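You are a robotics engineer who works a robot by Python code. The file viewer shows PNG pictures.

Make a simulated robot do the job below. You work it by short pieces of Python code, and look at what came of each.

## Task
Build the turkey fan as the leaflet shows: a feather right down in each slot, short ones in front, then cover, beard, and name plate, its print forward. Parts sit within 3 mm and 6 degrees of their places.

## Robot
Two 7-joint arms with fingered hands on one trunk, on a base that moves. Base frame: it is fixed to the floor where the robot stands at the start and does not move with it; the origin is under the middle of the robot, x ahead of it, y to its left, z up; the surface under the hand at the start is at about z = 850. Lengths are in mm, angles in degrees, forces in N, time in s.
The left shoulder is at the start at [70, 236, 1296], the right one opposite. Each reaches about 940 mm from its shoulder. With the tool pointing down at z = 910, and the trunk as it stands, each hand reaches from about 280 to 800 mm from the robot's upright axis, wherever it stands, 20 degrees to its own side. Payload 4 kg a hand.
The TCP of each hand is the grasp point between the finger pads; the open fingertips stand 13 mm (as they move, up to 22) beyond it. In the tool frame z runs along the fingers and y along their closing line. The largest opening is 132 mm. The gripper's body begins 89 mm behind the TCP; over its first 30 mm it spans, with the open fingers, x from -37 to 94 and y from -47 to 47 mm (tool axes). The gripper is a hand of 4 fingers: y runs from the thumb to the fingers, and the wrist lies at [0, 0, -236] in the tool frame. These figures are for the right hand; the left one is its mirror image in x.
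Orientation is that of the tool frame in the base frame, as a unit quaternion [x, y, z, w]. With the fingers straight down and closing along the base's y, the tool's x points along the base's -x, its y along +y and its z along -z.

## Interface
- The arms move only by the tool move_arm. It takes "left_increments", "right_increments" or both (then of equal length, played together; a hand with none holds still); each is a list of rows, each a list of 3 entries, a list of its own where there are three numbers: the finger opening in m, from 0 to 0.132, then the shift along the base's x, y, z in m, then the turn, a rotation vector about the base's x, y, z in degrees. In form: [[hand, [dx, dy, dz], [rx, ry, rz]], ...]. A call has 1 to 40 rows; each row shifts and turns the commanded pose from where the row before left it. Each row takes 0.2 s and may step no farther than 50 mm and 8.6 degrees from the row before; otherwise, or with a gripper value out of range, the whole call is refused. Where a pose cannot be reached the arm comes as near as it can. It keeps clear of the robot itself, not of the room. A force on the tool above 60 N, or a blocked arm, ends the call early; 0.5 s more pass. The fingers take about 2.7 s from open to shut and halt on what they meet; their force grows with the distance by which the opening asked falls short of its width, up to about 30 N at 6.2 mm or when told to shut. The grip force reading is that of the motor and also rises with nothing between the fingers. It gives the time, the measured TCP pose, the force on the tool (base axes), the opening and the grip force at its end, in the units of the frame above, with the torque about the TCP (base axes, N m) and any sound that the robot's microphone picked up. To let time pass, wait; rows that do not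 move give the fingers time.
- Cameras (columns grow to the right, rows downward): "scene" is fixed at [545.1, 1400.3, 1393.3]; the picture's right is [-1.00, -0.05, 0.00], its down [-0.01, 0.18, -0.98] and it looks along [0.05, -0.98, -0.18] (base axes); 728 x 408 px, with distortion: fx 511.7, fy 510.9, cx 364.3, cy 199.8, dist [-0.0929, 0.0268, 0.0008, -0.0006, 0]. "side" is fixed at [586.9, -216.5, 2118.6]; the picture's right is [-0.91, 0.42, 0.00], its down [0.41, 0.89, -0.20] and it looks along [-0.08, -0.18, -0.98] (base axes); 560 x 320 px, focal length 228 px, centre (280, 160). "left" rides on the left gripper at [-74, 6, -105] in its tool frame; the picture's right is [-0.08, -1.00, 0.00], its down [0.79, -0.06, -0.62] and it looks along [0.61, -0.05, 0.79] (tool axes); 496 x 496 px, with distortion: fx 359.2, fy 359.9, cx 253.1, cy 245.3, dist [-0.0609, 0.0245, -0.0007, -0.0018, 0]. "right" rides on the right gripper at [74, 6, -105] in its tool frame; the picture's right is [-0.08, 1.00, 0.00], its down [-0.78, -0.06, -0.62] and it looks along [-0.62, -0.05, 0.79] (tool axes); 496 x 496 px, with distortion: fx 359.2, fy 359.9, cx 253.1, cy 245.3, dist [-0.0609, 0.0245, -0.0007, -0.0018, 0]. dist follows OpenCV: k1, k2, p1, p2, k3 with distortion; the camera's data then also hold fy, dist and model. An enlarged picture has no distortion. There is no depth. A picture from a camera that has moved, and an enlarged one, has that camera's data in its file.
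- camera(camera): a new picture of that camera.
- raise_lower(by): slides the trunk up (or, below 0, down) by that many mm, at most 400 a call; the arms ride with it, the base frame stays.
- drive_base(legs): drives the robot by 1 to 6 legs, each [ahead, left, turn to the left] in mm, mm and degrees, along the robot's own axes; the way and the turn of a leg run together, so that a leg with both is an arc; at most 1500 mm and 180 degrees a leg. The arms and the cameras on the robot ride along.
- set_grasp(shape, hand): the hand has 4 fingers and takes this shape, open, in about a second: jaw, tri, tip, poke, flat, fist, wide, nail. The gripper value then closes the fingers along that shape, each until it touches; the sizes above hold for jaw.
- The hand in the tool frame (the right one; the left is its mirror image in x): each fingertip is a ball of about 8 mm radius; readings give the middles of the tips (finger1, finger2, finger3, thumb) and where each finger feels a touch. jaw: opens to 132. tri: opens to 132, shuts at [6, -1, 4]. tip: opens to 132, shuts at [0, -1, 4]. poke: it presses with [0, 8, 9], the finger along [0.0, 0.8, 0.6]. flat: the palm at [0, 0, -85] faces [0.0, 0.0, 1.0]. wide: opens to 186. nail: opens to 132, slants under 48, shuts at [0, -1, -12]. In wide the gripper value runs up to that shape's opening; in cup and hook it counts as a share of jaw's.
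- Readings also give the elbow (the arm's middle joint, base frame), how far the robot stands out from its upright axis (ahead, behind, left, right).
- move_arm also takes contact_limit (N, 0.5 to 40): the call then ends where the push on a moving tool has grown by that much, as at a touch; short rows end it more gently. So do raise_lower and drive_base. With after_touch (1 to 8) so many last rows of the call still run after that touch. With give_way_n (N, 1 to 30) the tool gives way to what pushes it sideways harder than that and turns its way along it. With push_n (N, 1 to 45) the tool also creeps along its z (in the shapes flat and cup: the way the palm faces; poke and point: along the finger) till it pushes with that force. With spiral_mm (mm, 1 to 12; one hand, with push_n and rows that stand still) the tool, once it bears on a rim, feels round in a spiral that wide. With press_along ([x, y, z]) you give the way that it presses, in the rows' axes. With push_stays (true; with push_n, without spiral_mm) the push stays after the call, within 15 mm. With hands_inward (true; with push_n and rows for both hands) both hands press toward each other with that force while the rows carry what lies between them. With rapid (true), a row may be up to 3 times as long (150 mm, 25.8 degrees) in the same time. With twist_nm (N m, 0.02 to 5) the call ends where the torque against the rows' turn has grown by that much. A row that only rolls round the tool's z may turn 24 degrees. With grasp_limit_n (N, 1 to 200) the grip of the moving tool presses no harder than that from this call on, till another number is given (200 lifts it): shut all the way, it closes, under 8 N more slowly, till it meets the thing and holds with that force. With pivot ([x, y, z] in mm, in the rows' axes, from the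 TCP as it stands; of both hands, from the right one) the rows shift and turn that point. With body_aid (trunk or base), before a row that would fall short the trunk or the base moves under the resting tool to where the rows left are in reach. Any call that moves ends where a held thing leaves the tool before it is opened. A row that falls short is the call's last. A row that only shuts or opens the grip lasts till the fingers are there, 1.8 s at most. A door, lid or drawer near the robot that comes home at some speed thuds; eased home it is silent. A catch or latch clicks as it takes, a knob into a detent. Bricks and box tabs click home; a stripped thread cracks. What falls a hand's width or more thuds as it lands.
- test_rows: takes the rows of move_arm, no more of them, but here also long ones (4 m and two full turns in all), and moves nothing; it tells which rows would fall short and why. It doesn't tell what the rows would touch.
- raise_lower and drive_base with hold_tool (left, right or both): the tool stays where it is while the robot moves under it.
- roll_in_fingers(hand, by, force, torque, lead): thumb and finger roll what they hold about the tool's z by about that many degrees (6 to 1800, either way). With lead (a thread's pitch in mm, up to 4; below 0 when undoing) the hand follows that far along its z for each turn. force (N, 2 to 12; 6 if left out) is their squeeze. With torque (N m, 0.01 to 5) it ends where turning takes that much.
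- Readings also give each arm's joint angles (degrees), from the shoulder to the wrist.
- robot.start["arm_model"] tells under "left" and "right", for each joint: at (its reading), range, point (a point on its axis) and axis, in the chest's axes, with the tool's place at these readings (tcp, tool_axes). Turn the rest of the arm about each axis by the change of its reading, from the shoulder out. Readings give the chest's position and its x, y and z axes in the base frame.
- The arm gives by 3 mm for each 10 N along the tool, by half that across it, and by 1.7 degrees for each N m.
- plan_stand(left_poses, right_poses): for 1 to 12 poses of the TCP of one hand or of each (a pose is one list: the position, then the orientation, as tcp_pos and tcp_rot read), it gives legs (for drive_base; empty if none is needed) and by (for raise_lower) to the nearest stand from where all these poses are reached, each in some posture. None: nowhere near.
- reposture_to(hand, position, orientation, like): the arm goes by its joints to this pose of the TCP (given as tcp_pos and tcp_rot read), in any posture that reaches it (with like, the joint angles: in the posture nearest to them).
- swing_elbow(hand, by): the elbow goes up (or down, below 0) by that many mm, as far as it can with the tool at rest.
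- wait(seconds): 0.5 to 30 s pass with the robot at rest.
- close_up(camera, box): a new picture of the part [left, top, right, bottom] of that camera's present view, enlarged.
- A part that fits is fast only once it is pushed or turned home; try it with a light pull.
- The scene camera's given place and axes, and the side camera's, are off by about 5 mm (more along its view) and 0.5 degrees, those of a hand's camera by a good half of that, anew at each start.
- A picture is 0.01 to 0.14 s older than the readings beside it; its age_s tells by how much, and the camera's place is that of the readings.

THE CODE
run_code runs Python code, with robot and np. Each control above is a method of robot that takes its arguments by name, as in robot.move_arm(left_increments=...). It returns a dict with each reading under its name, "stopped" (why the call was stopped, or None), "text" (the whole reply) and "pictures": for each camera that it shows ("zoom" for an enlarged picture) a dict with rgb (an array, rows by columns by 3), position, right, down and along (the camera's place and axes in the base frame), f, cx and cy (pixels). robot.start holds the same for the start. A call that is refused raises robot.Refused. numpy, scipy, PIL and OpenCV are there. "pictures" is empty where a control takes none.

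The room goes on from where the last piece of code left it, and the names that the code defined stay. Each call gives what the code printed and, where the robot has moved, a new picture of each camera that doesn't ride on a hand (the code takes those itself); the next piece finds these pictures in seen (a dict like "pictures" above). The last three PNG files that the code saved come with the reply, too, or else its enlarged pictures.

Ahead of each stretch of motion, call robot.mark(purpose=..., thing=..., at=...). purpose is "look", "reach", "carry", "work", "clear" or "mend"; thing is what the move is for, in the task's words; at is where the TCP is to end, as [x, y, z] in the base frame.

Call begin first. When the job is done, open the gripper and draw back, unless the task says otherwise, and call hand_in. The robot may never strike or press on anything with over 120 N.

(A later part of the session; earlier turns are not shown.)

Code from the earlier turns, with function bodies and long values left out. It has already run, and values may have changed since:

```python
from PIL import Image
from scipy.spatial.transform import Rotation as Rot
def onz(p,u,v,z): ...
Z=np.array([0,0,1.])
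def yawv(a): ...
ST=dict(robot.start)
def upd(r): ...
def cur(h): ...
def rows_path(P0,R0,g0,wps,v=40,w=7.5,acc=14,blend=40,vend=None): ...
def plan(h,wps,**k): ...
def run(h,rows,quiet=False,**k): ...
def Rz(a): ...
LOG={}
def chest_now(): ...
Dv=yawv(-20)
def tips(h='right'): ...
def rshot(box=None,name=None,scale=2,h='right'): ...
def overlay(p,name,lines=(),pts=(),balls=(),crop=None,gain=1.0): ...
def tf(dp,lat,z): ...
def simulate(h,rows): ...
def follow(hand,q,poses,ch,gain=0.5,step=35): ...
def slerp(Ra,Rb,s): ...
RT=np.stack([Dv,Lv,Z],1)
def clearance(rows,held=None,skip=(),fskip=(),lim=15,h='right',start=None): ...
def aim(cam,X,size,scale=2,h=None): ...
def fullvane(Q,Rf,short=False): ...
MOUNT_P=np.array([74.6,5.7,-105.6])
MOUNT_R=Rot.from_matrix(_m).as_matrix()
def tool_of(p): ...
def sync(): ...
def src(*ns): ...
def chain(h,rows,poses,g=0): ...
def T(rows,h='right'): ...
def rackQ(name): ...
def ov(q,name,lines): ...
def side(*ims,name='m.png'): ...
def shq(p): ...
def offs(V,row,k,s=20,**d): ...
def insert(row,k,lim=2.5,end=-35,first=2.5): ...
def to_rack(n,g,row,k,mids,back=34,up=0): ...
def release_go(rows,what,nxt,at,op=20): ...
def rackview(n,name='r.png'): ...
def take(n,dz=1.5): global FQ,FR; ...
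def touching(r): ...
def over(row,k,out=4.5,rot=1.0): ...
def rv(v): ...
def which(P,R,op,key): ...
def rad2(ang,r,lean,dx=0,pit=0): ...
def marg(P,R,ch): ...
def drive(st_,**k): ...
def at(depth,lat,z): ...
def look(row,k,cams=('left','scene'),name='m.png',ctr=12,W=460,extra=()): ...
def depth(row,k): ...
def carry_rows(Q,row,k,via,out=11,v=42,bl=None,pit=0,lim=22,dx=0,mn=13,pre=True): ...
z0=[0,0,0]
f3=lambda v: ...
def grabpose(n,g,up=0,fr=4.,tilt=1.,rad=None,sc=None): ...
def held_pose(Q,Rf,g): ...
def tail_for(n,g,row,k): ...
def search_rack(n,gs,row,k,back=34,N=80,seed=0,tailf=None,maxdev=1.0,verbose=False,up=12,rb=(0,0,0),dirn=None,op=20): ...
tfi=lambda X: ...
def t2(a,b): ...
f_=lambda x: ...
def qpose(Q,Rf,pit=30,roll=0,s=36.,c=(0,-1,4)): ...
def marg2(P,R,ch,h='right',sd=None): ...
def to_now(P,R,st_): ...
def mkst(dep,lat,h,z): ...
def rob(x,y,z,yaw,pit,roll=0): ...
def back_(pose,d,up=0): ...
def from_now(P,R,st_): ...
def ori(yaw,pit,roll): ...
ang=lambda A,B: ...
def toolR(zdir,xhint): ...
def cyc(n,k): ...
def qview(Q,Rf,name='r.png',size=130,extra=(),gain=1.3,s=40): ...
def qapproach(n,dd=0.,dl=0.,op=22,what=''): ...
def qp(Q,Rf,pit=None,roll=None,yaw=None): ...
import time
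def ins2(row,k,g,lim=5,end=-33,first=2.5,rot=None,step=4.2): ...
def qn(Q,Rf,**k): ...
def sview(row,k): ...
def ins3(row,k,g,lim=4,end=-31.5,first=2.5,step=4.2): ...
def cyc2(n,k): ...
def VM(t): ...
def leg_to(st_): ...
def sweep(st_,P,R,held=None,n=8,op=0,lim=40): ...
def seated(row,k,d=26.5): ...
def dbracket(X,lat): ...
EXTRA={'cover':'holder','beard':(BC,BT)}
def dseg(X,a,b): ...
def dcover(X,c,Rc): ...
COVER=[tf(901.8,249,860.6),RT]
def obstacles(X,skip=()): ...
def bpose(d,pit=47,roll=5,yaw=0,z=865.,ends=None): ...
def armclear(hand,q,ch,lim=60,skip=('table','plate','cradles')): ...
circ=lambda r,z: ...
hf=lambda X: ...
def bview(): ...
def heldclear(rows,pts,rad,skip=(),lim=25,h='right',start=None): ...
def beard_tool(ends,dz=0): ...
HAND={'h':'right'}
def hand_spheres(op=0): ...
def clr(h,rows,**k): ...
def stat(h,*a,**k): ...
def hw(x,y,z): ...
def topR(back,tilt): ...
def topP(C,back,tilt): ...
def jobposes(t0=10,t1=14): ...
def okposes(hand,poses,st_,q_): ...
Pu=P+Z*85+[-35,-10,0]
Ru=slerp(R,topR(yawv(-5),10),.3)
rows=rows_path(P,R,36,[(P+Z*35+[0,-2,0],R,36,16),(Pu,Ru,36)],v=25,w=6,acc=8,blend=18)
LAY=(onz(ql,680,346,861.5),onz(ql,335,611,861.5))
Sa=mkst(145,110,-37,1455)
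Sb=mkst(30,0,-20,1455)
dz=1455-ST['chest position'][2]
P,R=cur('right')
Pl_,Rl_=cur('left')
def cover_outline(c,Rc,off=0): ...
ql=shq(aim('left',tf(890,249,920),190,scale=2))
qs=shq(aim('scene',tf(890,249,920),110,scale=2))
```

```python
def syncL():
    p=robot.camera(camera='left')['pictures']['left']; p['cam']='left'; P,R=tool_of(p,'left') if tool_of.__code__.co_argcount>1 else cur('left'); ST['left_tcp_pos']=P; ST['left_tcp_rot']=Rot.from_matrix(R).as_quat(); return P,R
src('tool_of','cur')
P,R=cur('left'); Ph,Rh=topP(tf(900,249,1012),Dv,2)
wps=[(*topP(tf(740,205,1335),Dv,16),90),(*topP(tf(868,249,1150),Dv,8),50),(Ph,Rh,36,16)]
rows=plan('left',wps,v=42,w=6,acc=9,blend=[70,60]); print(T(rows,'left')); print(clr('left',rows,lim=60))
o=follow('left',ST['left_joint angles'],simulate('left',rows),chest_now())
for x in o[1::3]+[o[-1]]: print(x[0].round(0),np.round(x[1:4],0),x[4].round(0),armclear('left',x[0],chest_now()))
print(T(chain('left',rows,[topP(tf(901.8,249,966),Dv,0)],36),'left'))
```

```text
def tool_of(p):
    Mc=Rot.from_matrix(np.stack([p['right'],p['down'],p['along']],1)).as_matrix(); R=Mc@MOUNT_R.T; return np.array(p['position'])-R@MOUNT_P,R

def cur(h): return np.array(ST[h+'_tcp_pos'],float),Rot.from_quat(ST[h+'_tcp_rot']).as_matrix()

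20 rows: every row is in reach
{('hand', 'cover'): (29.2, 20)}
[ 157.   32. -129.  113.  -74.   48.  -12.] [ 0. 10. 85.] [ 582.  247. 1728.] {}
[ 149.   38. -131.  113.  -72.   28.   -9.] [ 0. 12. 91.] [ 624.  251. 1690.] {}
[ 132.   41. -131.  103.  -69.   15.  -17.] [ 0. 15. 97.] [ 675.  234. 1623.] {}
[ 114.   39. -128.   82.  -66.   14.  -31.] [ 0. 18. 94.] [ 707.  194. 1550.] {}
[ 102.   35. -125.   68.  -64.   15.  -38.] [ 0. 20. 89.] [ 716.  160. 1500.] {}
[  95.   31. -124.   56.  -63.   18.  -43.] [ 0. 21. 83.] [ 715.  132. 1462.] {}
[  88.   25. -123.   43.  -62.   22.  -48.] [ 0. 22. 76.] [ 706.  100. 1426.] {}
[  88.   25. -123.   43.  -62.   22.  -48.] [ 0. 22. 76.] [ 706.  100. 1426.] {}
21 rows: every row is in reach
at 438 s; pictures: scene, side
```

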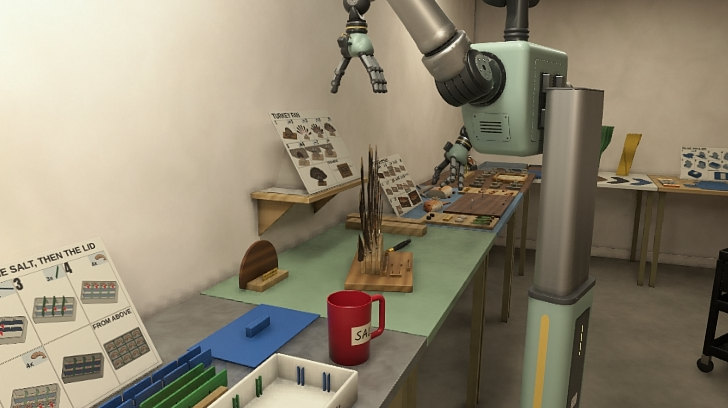

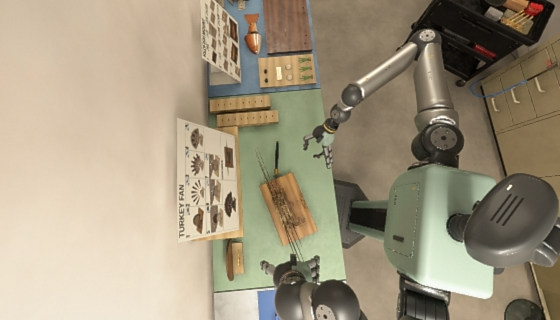

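```python
print(MOUNT_P,MOUNT_R)
Mx=np.diag([-1.,1,1]); MOUNT_PL=Mx@MOUNT_P; MOUNT_RL=Mx@MOUNT_R@np.diag([-1.,1,1]); print(MOUNT_RL.T.round(2))
if abs(MOUNT_RL[1,0]+1)>.1: MOUNT_RL=Mx@MOUNT_R@np.diag([-1.,1,1])
def syncL():
    p=robot.camera(camera='left')['pictures']['left']; Mc=Rot.from_matrix(np.stack([p['right'],p['down'],p['along']],1)).as_matrix(); R=Mc@MOUNT_RL.T; P=np.array(p['position'])-R@MOUNT_PL
    ST['left_tcp_pos']=P; ST['left_tcp_rot']=Rot.from_matrix(R).as_quat(); return P,R
a=cur('left'); b=syncL(); print(a[0]-b[0],Rot.from_matrix(a[1]@b[1].T).as_rotvec(degrees=True))
assert np.linalg.norm(a[0]-b[0])<6
robot.mark(purpose='reach',thing='cover',at=[float(x) for x in Ph])
r=run('left',rows); time.sleep(2); P,R=syncL(); print(tfi(P),tips('left'))
ql=shq(rshot([0,0,496,496],None,2,'left')); LOG['cv3']=ql
ov(ql,'a.png',[cover_outline(*COVER,-4.25),cover_outline(*COVER,4.25),np.array([tf(862,209.5,890.5),tf(862,287.8,890.5)])])
qs=shq(aim('scene',tf(890,249,990),130,scale=2)); LOG['cv4']=qs
overlay(qs,'b.png',lines=[cover_outline(*COVER,-4.25)],balls=[(P+R@t,8) for t in tips('left')]) if 0 else ov(qs,'b.png',[cover_outline(*COVER,-4.25)]+[np.array([P+R@t+[8*np.cos(a),0,8*np.sin(a)] for a in np.linspace(0,6.3,20)]) for t in tips('left')])
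```

```text
[  74.6    5.7 -105.6] [[-0.08 -0.78 -0.62]
 [ 1.   -0.06 -0.05]
 [ 0.   -0.62  0.79]]
[[-0.08 -1.   -0.  ]
 [ 0.78 -0.06 -0.62]
 [ 0.62 -0.05  0.79]]
[ 1.96  0.76 -1.21] [-0.03 -0.02  0.14]
stop: None | t 443.2 | P [ 932.4  -72.3 1016. ] x [-0.345, -0.938, 0.003] z [0.029, -0.014, -0.999] | F [0.6, -0.4, 0.5] T [0.01, -0.03, -0.01] | w 36.7 g 0.2 | q [89.7, 26.2, -125.5, 46.4, -60.5, 22.2, -45.9]
   > left joints allow a turn about the tool's z of: [140.0, -250.0]
[ 898.6  249.8 1017.4] [[-22.7  25.8   5.1]
 [  0.   26.5   4.9]
 [ 22.5  26.6   5.6]
 [  0.2 -26.8   2.6]]
at 443 s; pictures: scene, side, a.png, b.png
```

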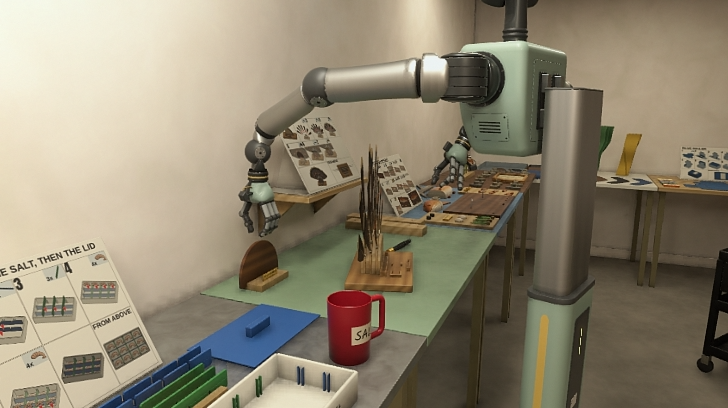

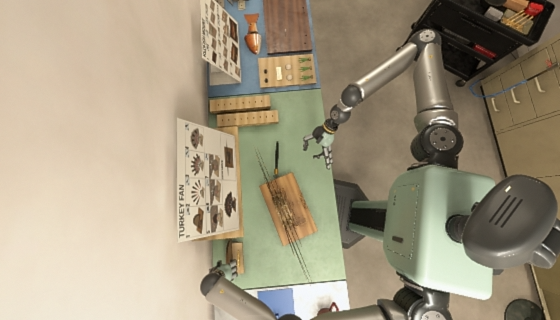

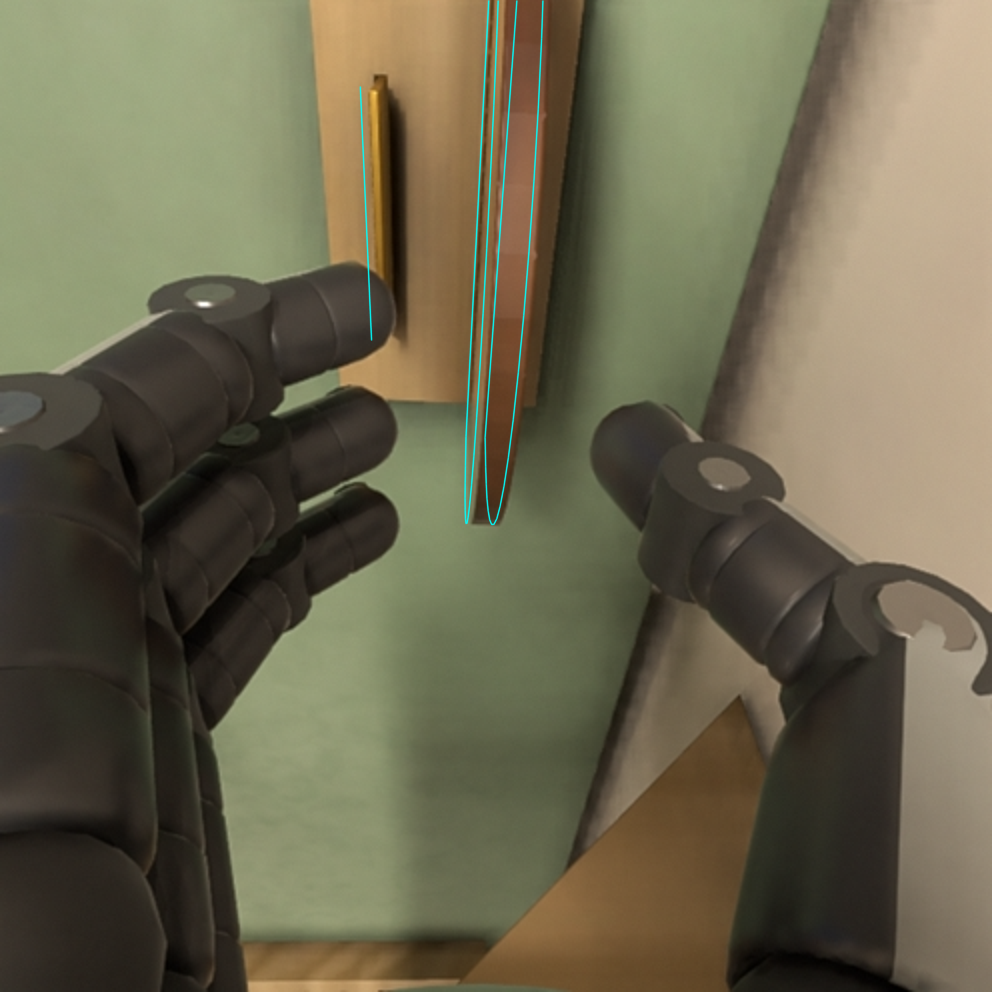

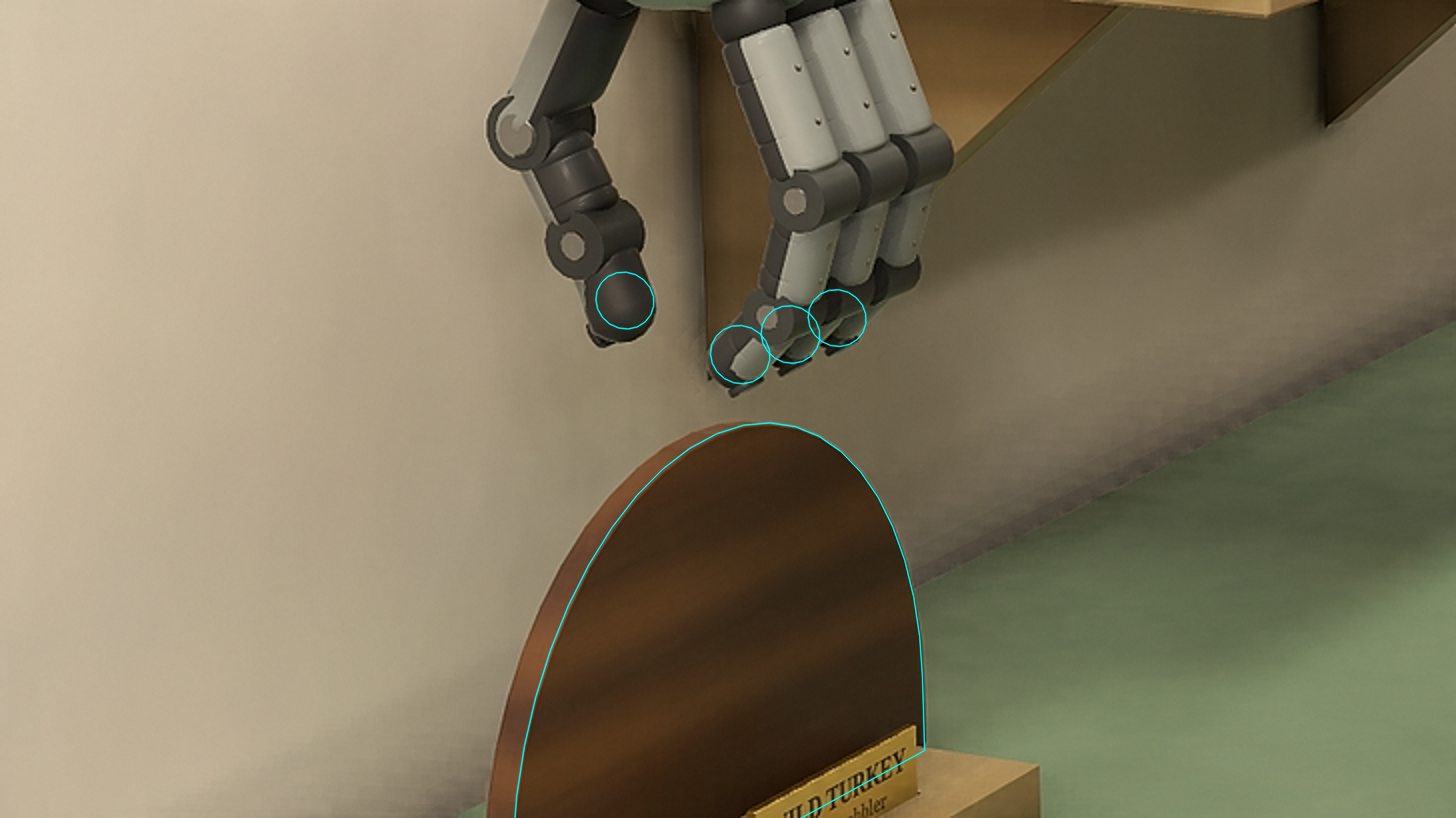

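```python
P,R=syncL(); Pg,Rg=topP(tf(902.2,248.5,966),Dv,4)
rows=plan('left',[(Pg+Z*18,Rg,32,14),(Pg,Rg,22,8)],v=14,w=2,acc=6,blend=8); print(T(rows,'left'),clr('left',rows))
robot.mark(purpose='reach',thing='cover',at=[float(x) for x in Pg])
r=run('left',rows); time.sleep(1.5); P,R=syncL(); print(tfi(P)-tfi(Pg))
def lview(c,Rc,zc=None):
    P,R=syncL(); ql=shq(rshot([100,0,400,300],None,2,'left')); a=ov(ql,None,[cover_outline(c,Rc,-4.25),cover_outline(c,Rc,4.25)]); Image.fromarray(np.clip(a*1.2,0,255).astype(np.uint8)).save('a.png')
    qs=shq(aim('scene',c+Z*85,130,scale=2)); ov(qs,'b.png',[cover_outline(c,Rc,-4.25)]); return ql,qs
ql,qs=lview(*COVER)
```

```text
6 rows: every row is in reach {('hand', 'cover'): (6.8, 6)}
stop: None | t 444.9 | P [933.3 -74.  969.5] x [-0.343, -0.939, 0.003] z [0.062, -0.025, -0.998] | F [-0.5, 0.2, -0.4] T [-0.02, 0.0, 0.0] | w 20.6 g 0.1 | q [84.1, 24.4, -125.4, 42.5, -55.4, 20.2, -45.4]
   > left joints allow a turn about the tool's z of: [140.0, -260.0]
[-0.2  0.3 -1.2]
at 445 s; pictures: scene, side, a.png, b.png
```

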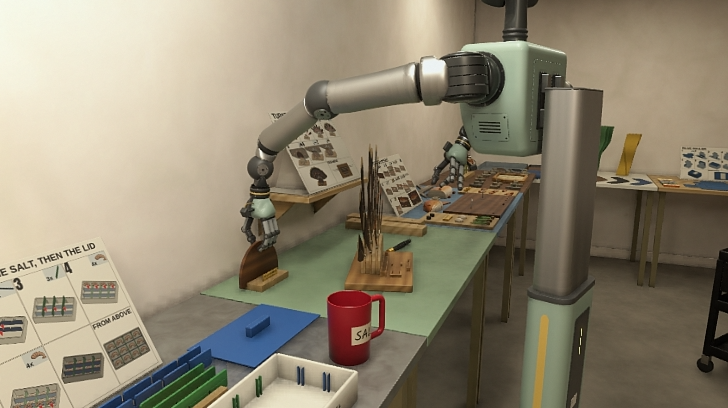

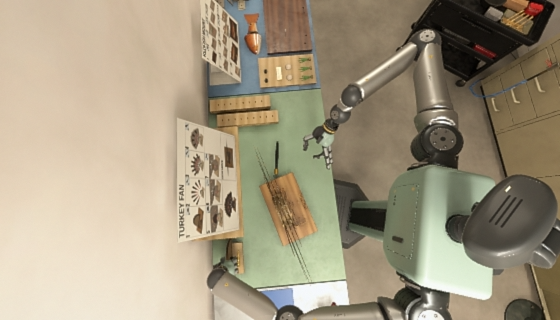

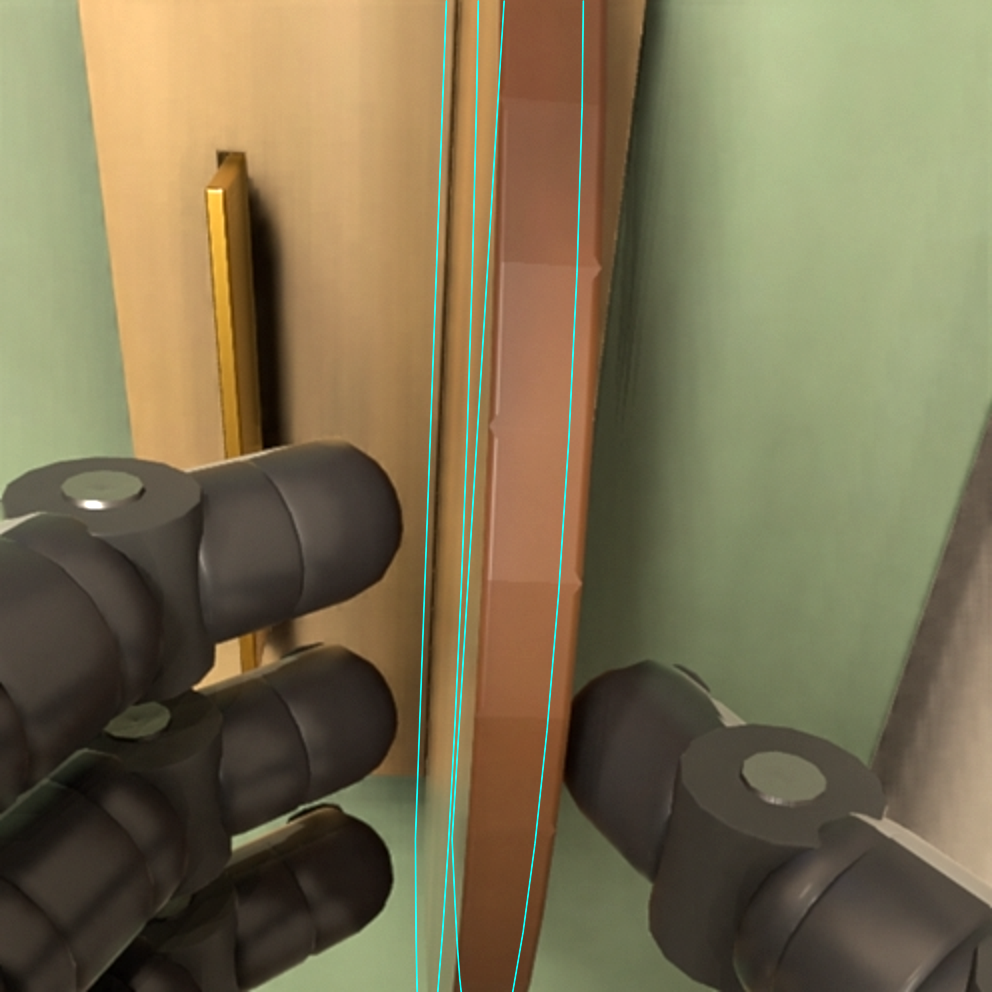

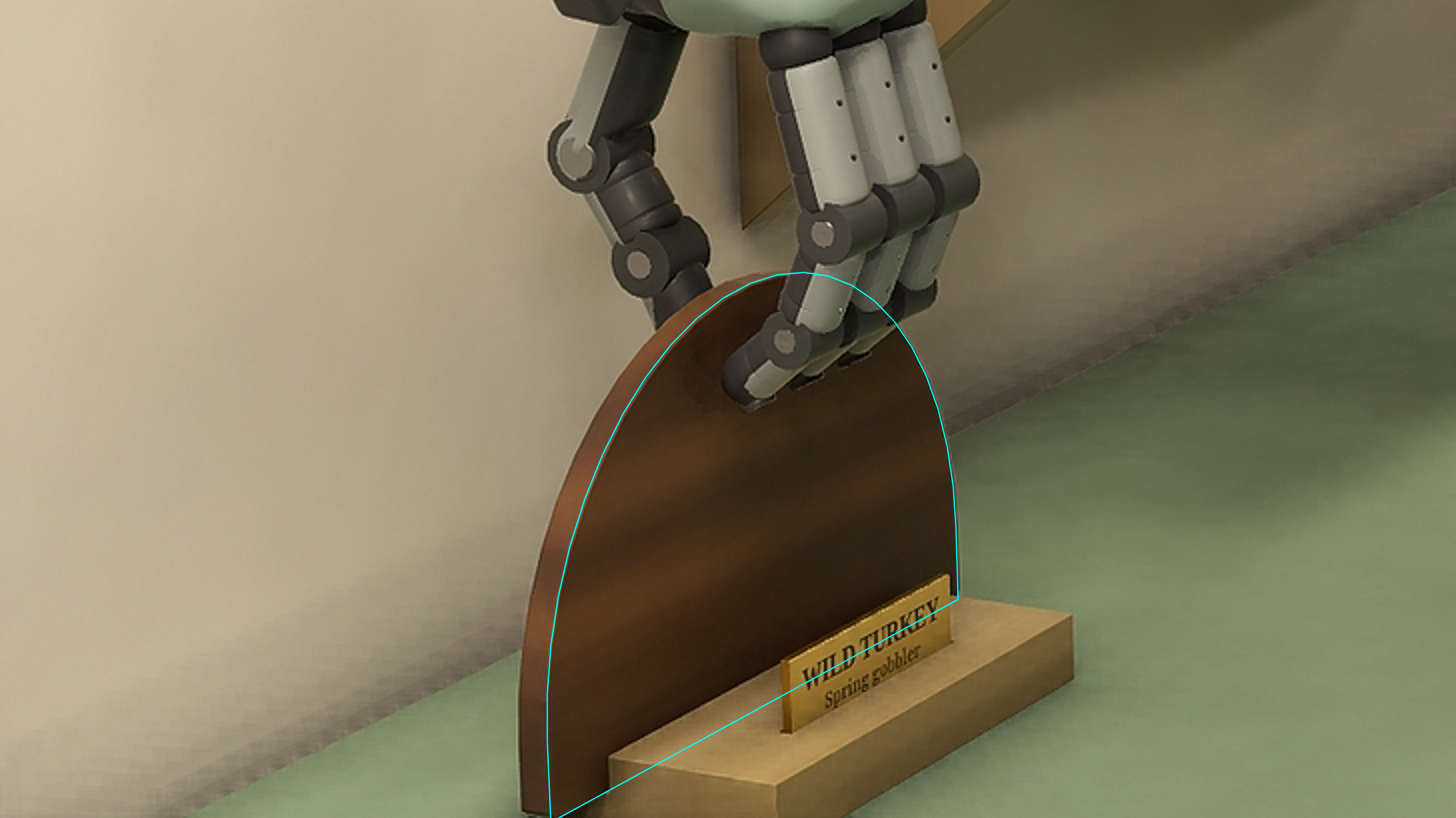

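```python
robot.mark(purpose='reach',thing='cover',at=[float(x) for x in P+Dv*2.8])
r=run('left',[[0.017,f3(Dv*2.8),z0],[0,z0,z0]],grasp_limit_n=20); time.sleep(1.5); print(tips('left'))
COVER=[tf(903.2,249,861.5),RT]
ql,qs=lview(*COVER)
```

```text
stop: None | t 446.6 | P [935.8 -73.7 968.4] x [-0.343, -0.939, 0.003] z [0.062, -0.025, -0.998] | F [-0.6, -0.4, -0.7] T [0.01, 0.06, 0.03] | w 6.2 g 20.2 | q [83.8, 23.7, -125.9, 40.8, -55.4, 21.2, -45.8]
   > left_touch: [[-23.1, 4.2, 4.5], [1.0, 3.4, 5.6], [23.5, 4.7, 5.6], [0.1, -4.3, 3.1]]
   > left joints allow a turn about the tool's z of: [140.0, -260.0]
[[-23.2   9.5   4.8]
 [ -0.3  10.5   5.2]
 [ 22.8   9.5   5.4]
 [ -0.3 -10.7   2.1]]
at 447 s; pictures: scene, side, a.png, b.png
```

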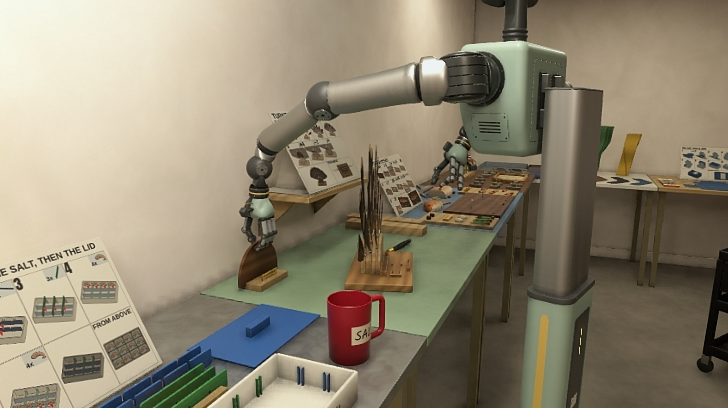

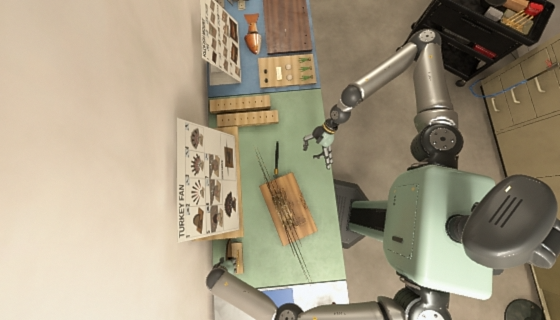

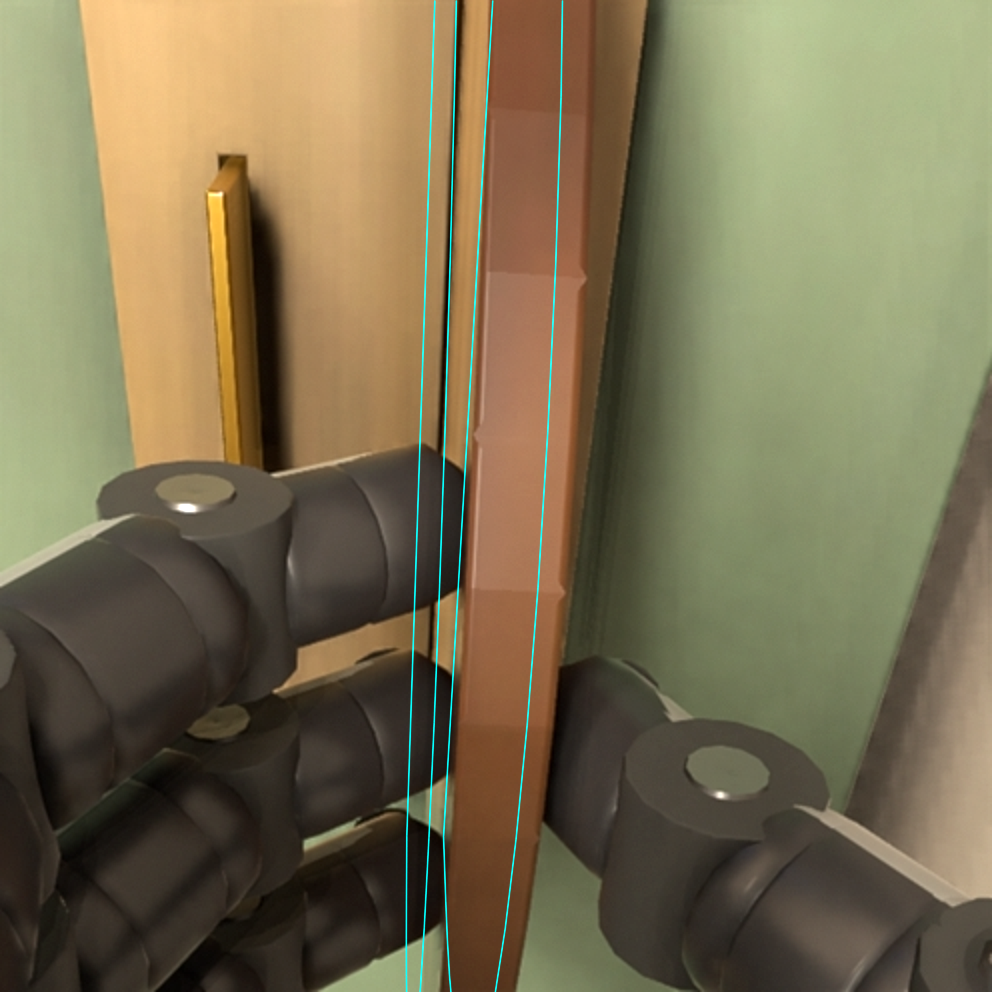

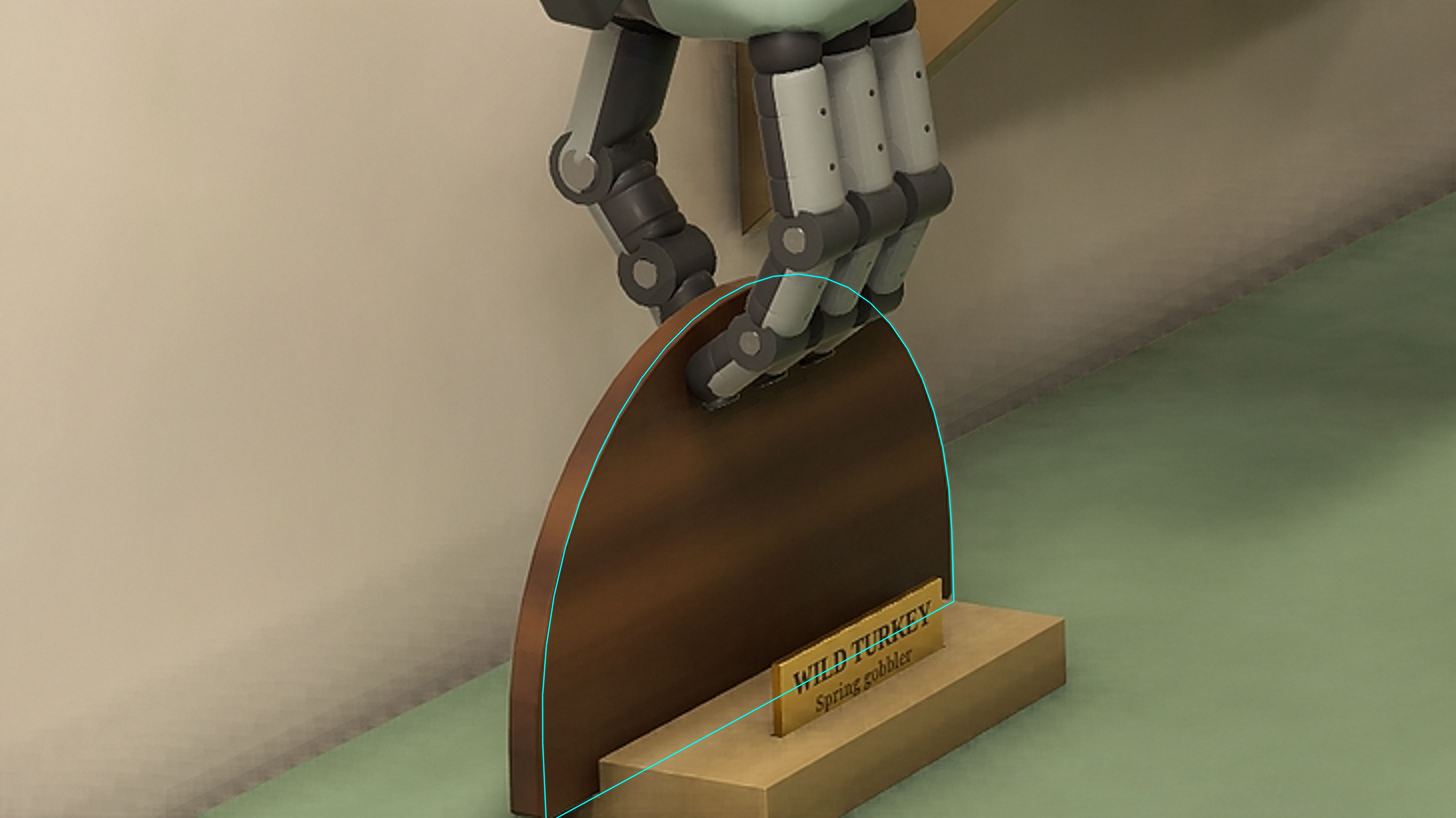

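```python
P,R=syncL(); c_,Rc_=tf(904.3,249,861.5),RT; CC=R.T@(c_-P); CR=R.T@Rc_; print(CC)
COVER=None
def cover_now(): P,R=cur('left'); return P+R@CC,R@CR
def cover_pts(): 
    o=cover_outline(np.zeros(3),np.eye(3)); o=np.vstack([o,[(0,y,0) for y in np.linspace(-98,98,15)],[(0,y,z) for y in(-50,0,50) for z in(30,60,90)]]); return o@CR.T+CC
robot.mark(purpose='carry',thing='cover out of its holder',at=[float(x) for x in P+Z*24])
r=run('left',[[0,f3(Z*k),z0] for k in(3,4,4.5,4.5,4.5,4.5)],contact_limit=8); time.sleep(2); print(tips('left'))
ql,qs=lview(*cover_now())
P,R=syncL()
wps=[(*topP(tf(880,250,1120),Dv,8),0),(*topP(tf(800,225,1320),Dv,20),0),(*topP(tf(700,160,1385),Dv,22),0),(*topP([622,-105,1385],Dv,22),0)]
rows=plan('left',wps,v=36,w=4,acc=6,blend=[60,70,50]); print(T(rows,'left')); print(clr('left',rows,lim=60),heldclear(rows,cover_pts(),4.3,h='left',lim=60))
Pe_,Re_=simulate('left',rows)[-1]; print(leg_to(Sb),from_now(Pe_,Re_,Sb)[0])
```

```text
[ -0.67   6.63 108.31]
stop: None | t 448.2 | P [935.1 -74.8 994.4] x [-0.343, -0.939, 0.004] z [0.063, -0.027, -0.998] | F [-1.4, 0.0, -0.8] T [0.0, 0.0, -0.03] | w 5.9 g 19.7 | q [87.1, 25.9, -124.8, 45.3, -57.7, 19.7, -45.5]
   > left_touch: [[-23.2, 4.6, 5.4], [-0.3, 4.6, 4.7], [22.6, 5.2, 4.2], [0.9, -4.2, 3.0]]
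   > left joints allow a turn about the tool's z of: [140.0, -250.0]
[[-23.2   9.5   4.8]
 [ -0.3  10.5   5.2]
 [ 22.8   9.5   5.4]
 [ -0.3 -10.7   2.1]]
22 rows: every row is in reach
{} {'table': (33.8, 1), 'holder': (14.8, 1), 'shelf': (23.2, 9), 'leaflet': (33.4, 12), 'brL': (59.1, 9), (1, 0): (14.8, 22), (2, -0.5): (38.1, 22), (2, 0.5): (48.7, 22), (1, 1): (59.9, 22)}
[-97.10053951202352, -130.36652600422556, 17.4] [ 500.25  -31.37 1390.  ]
at 448 s; pictures: scene, side, a.png, b.png
```

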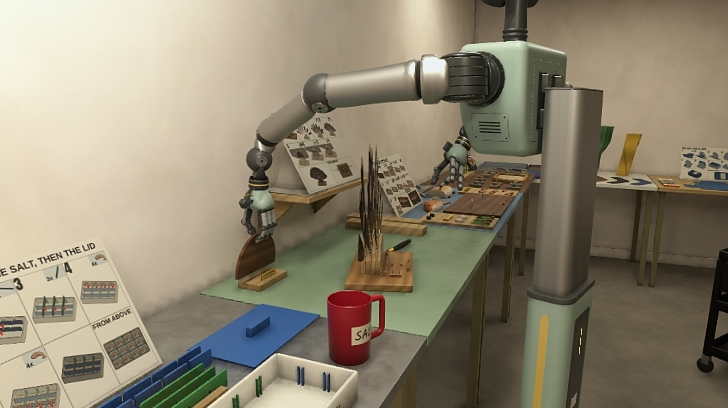

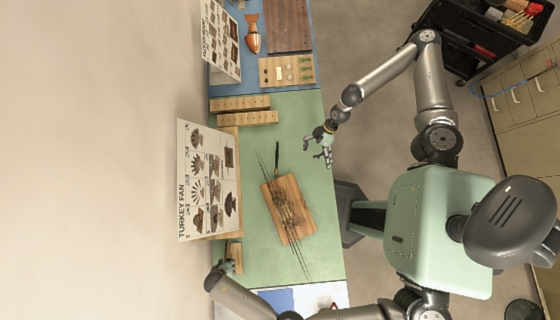

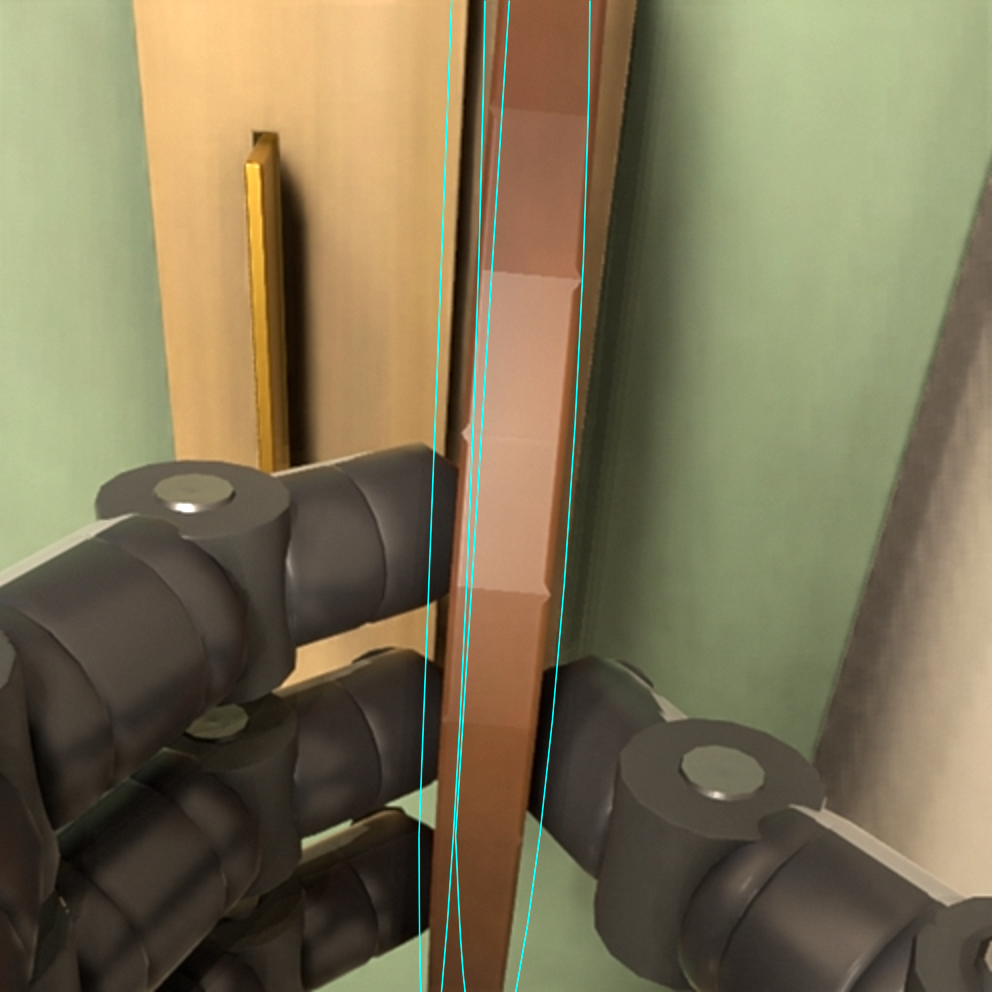

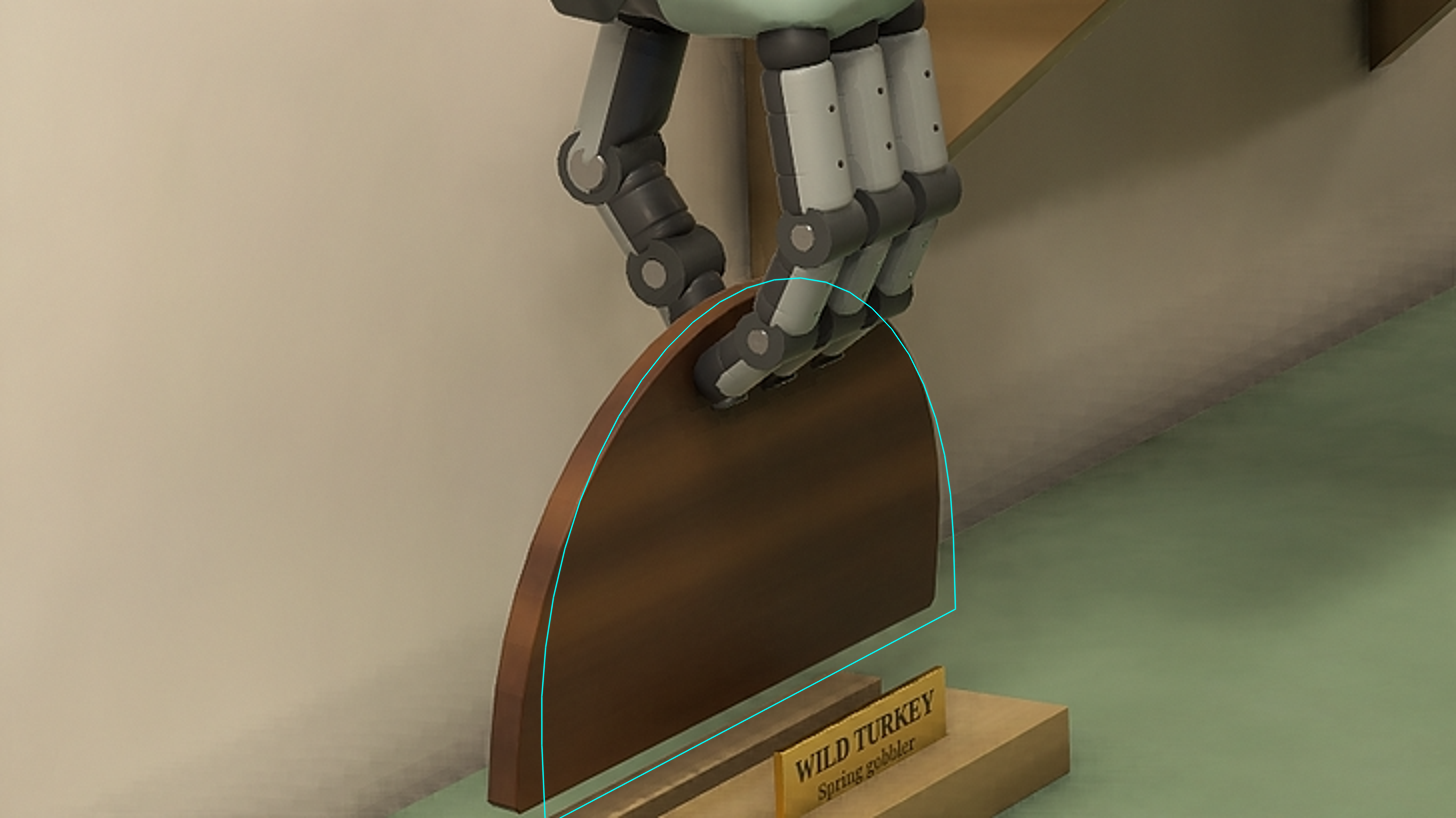

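```python
def cover_turn(deg):
    """turn the cover in the grip about the finger line; + moves its bottom to the thumb's side"""
    global CC,CR
    Rm=rv(np.array([deg,0,0.])); piv=np.array([0,0,4.]); CC=piv+Rm@(CC-piv); CR=Rm@CR
cover_turn(4.0); CC=CC-CR[:,2]*(-1.3); print(CC, tfi(cover_now()[0]))
wps=[(*topP(tf(878,258,1120),Dv,8),0),(*topP(tf(795,235,1325),Dv,20),0),(*topP(tf(700,165,1395),Dv,22),0),(*topP([622,-100,1395],Dv,22),0)]
rows=plan('left',wps,v=36,w=4,acc=6,blend=[60,70,50]); t_=T(rows,'left'); hc=heldclear(rows,cover_pts(),4.3,h='left',lim=60); print(t_,hc)
Pe_,Re_=simulate('left',rows)[-1]
bx,by,h=ST['robot x, y, heading']; lg=leg_to(Sb); mn=999
for s in np.linspace(0,1,12):
    d=VM(np.radians(lg[2])*s)@np.array(lg[:2])*s; b=np.array([bx,by,0])+Rz(h)@[d[0],d[1],0]; Rm=Rz(lg[2]*s); X=(cover_pts()@Re_.T+Pe_-[bx,by,0])@Rm.T+b
    mn=min(mn,min(v.min() for v in obstacles(X).values())-4.3)
print('drive gap',mn, sweep(Sb,*cur('right'),op=36,lim=80))
```

```text
[ -0.67  -0.65 107.22] [910.7 249.9 888.1]
22 rows: every row is in reach {'table': (35.4, 1), 'holder': (16.4, 1), 'shelf': (32.0, 9), 'leaflet': (43.0, 12), (1, 0): (27.3, 22), (2, -0.5): (51.6, 22), (2, 0.5): (59.3, 22)}
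drive gap 21.16843621963124 ({}, array([ 338.84, -357.14, 1120.7 ]))
at 448 s; pictures: scene, side
```

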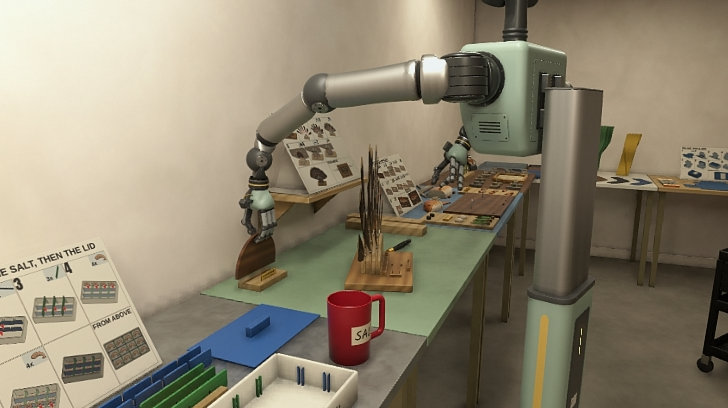

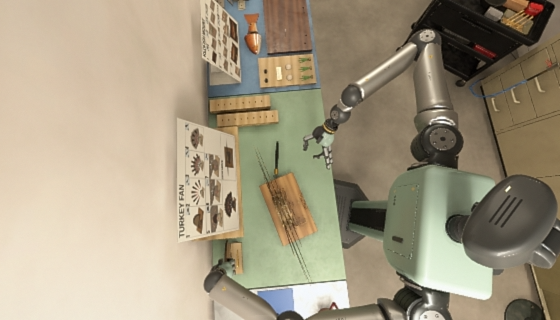

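```python
robot.mark(purpose='carry',thing='cover over the fan',at=[float(x) for x in Pe_])
r=run('left',rows); time.sleep(1); P,R=syncL(); print(P-Pe_,tips('left'))
c_,Rc_=cover_now(); qs=shq(aim('scene',c_+Z*20,160,scale=2)); ov(qs,'b.png',[cover_outline(c_,Rc_,-4.25),fullvane(*seated(1,0))])
```

```text
stop: None | t 453.5 | P [ 620.7 -100.1 1397.8] x [-0.34, -0.94, -0.002] z [0.351, -0.125, -0.928] | F [-0.2, -0.1, -0.3] T [0.0, 0.01, -0.02] | w 5.8 g 19.9 | q [153.6, 28.9, -114.1, 127.6, -73.0, 28.4, 19.4]
   > left_touch: [[-22.7, 3.8, 4.1], [-0.4, 3.6, 5.0], [23.4, 4.4, 4.6], [0.6, -5.2, 3.0]]
   > left joints allow a turn about the tool's z of: [190.0, -150.0]
[-0.76 -0.52  0.04] [[-23.2   9.5   4.8]
 [ -0.3  10.5   5.2]
 [ 22.8   9.5   5.4]
 [ -0.3 -10.7   2.1]]
at 454 s; pictures: scene, side, b.png
```

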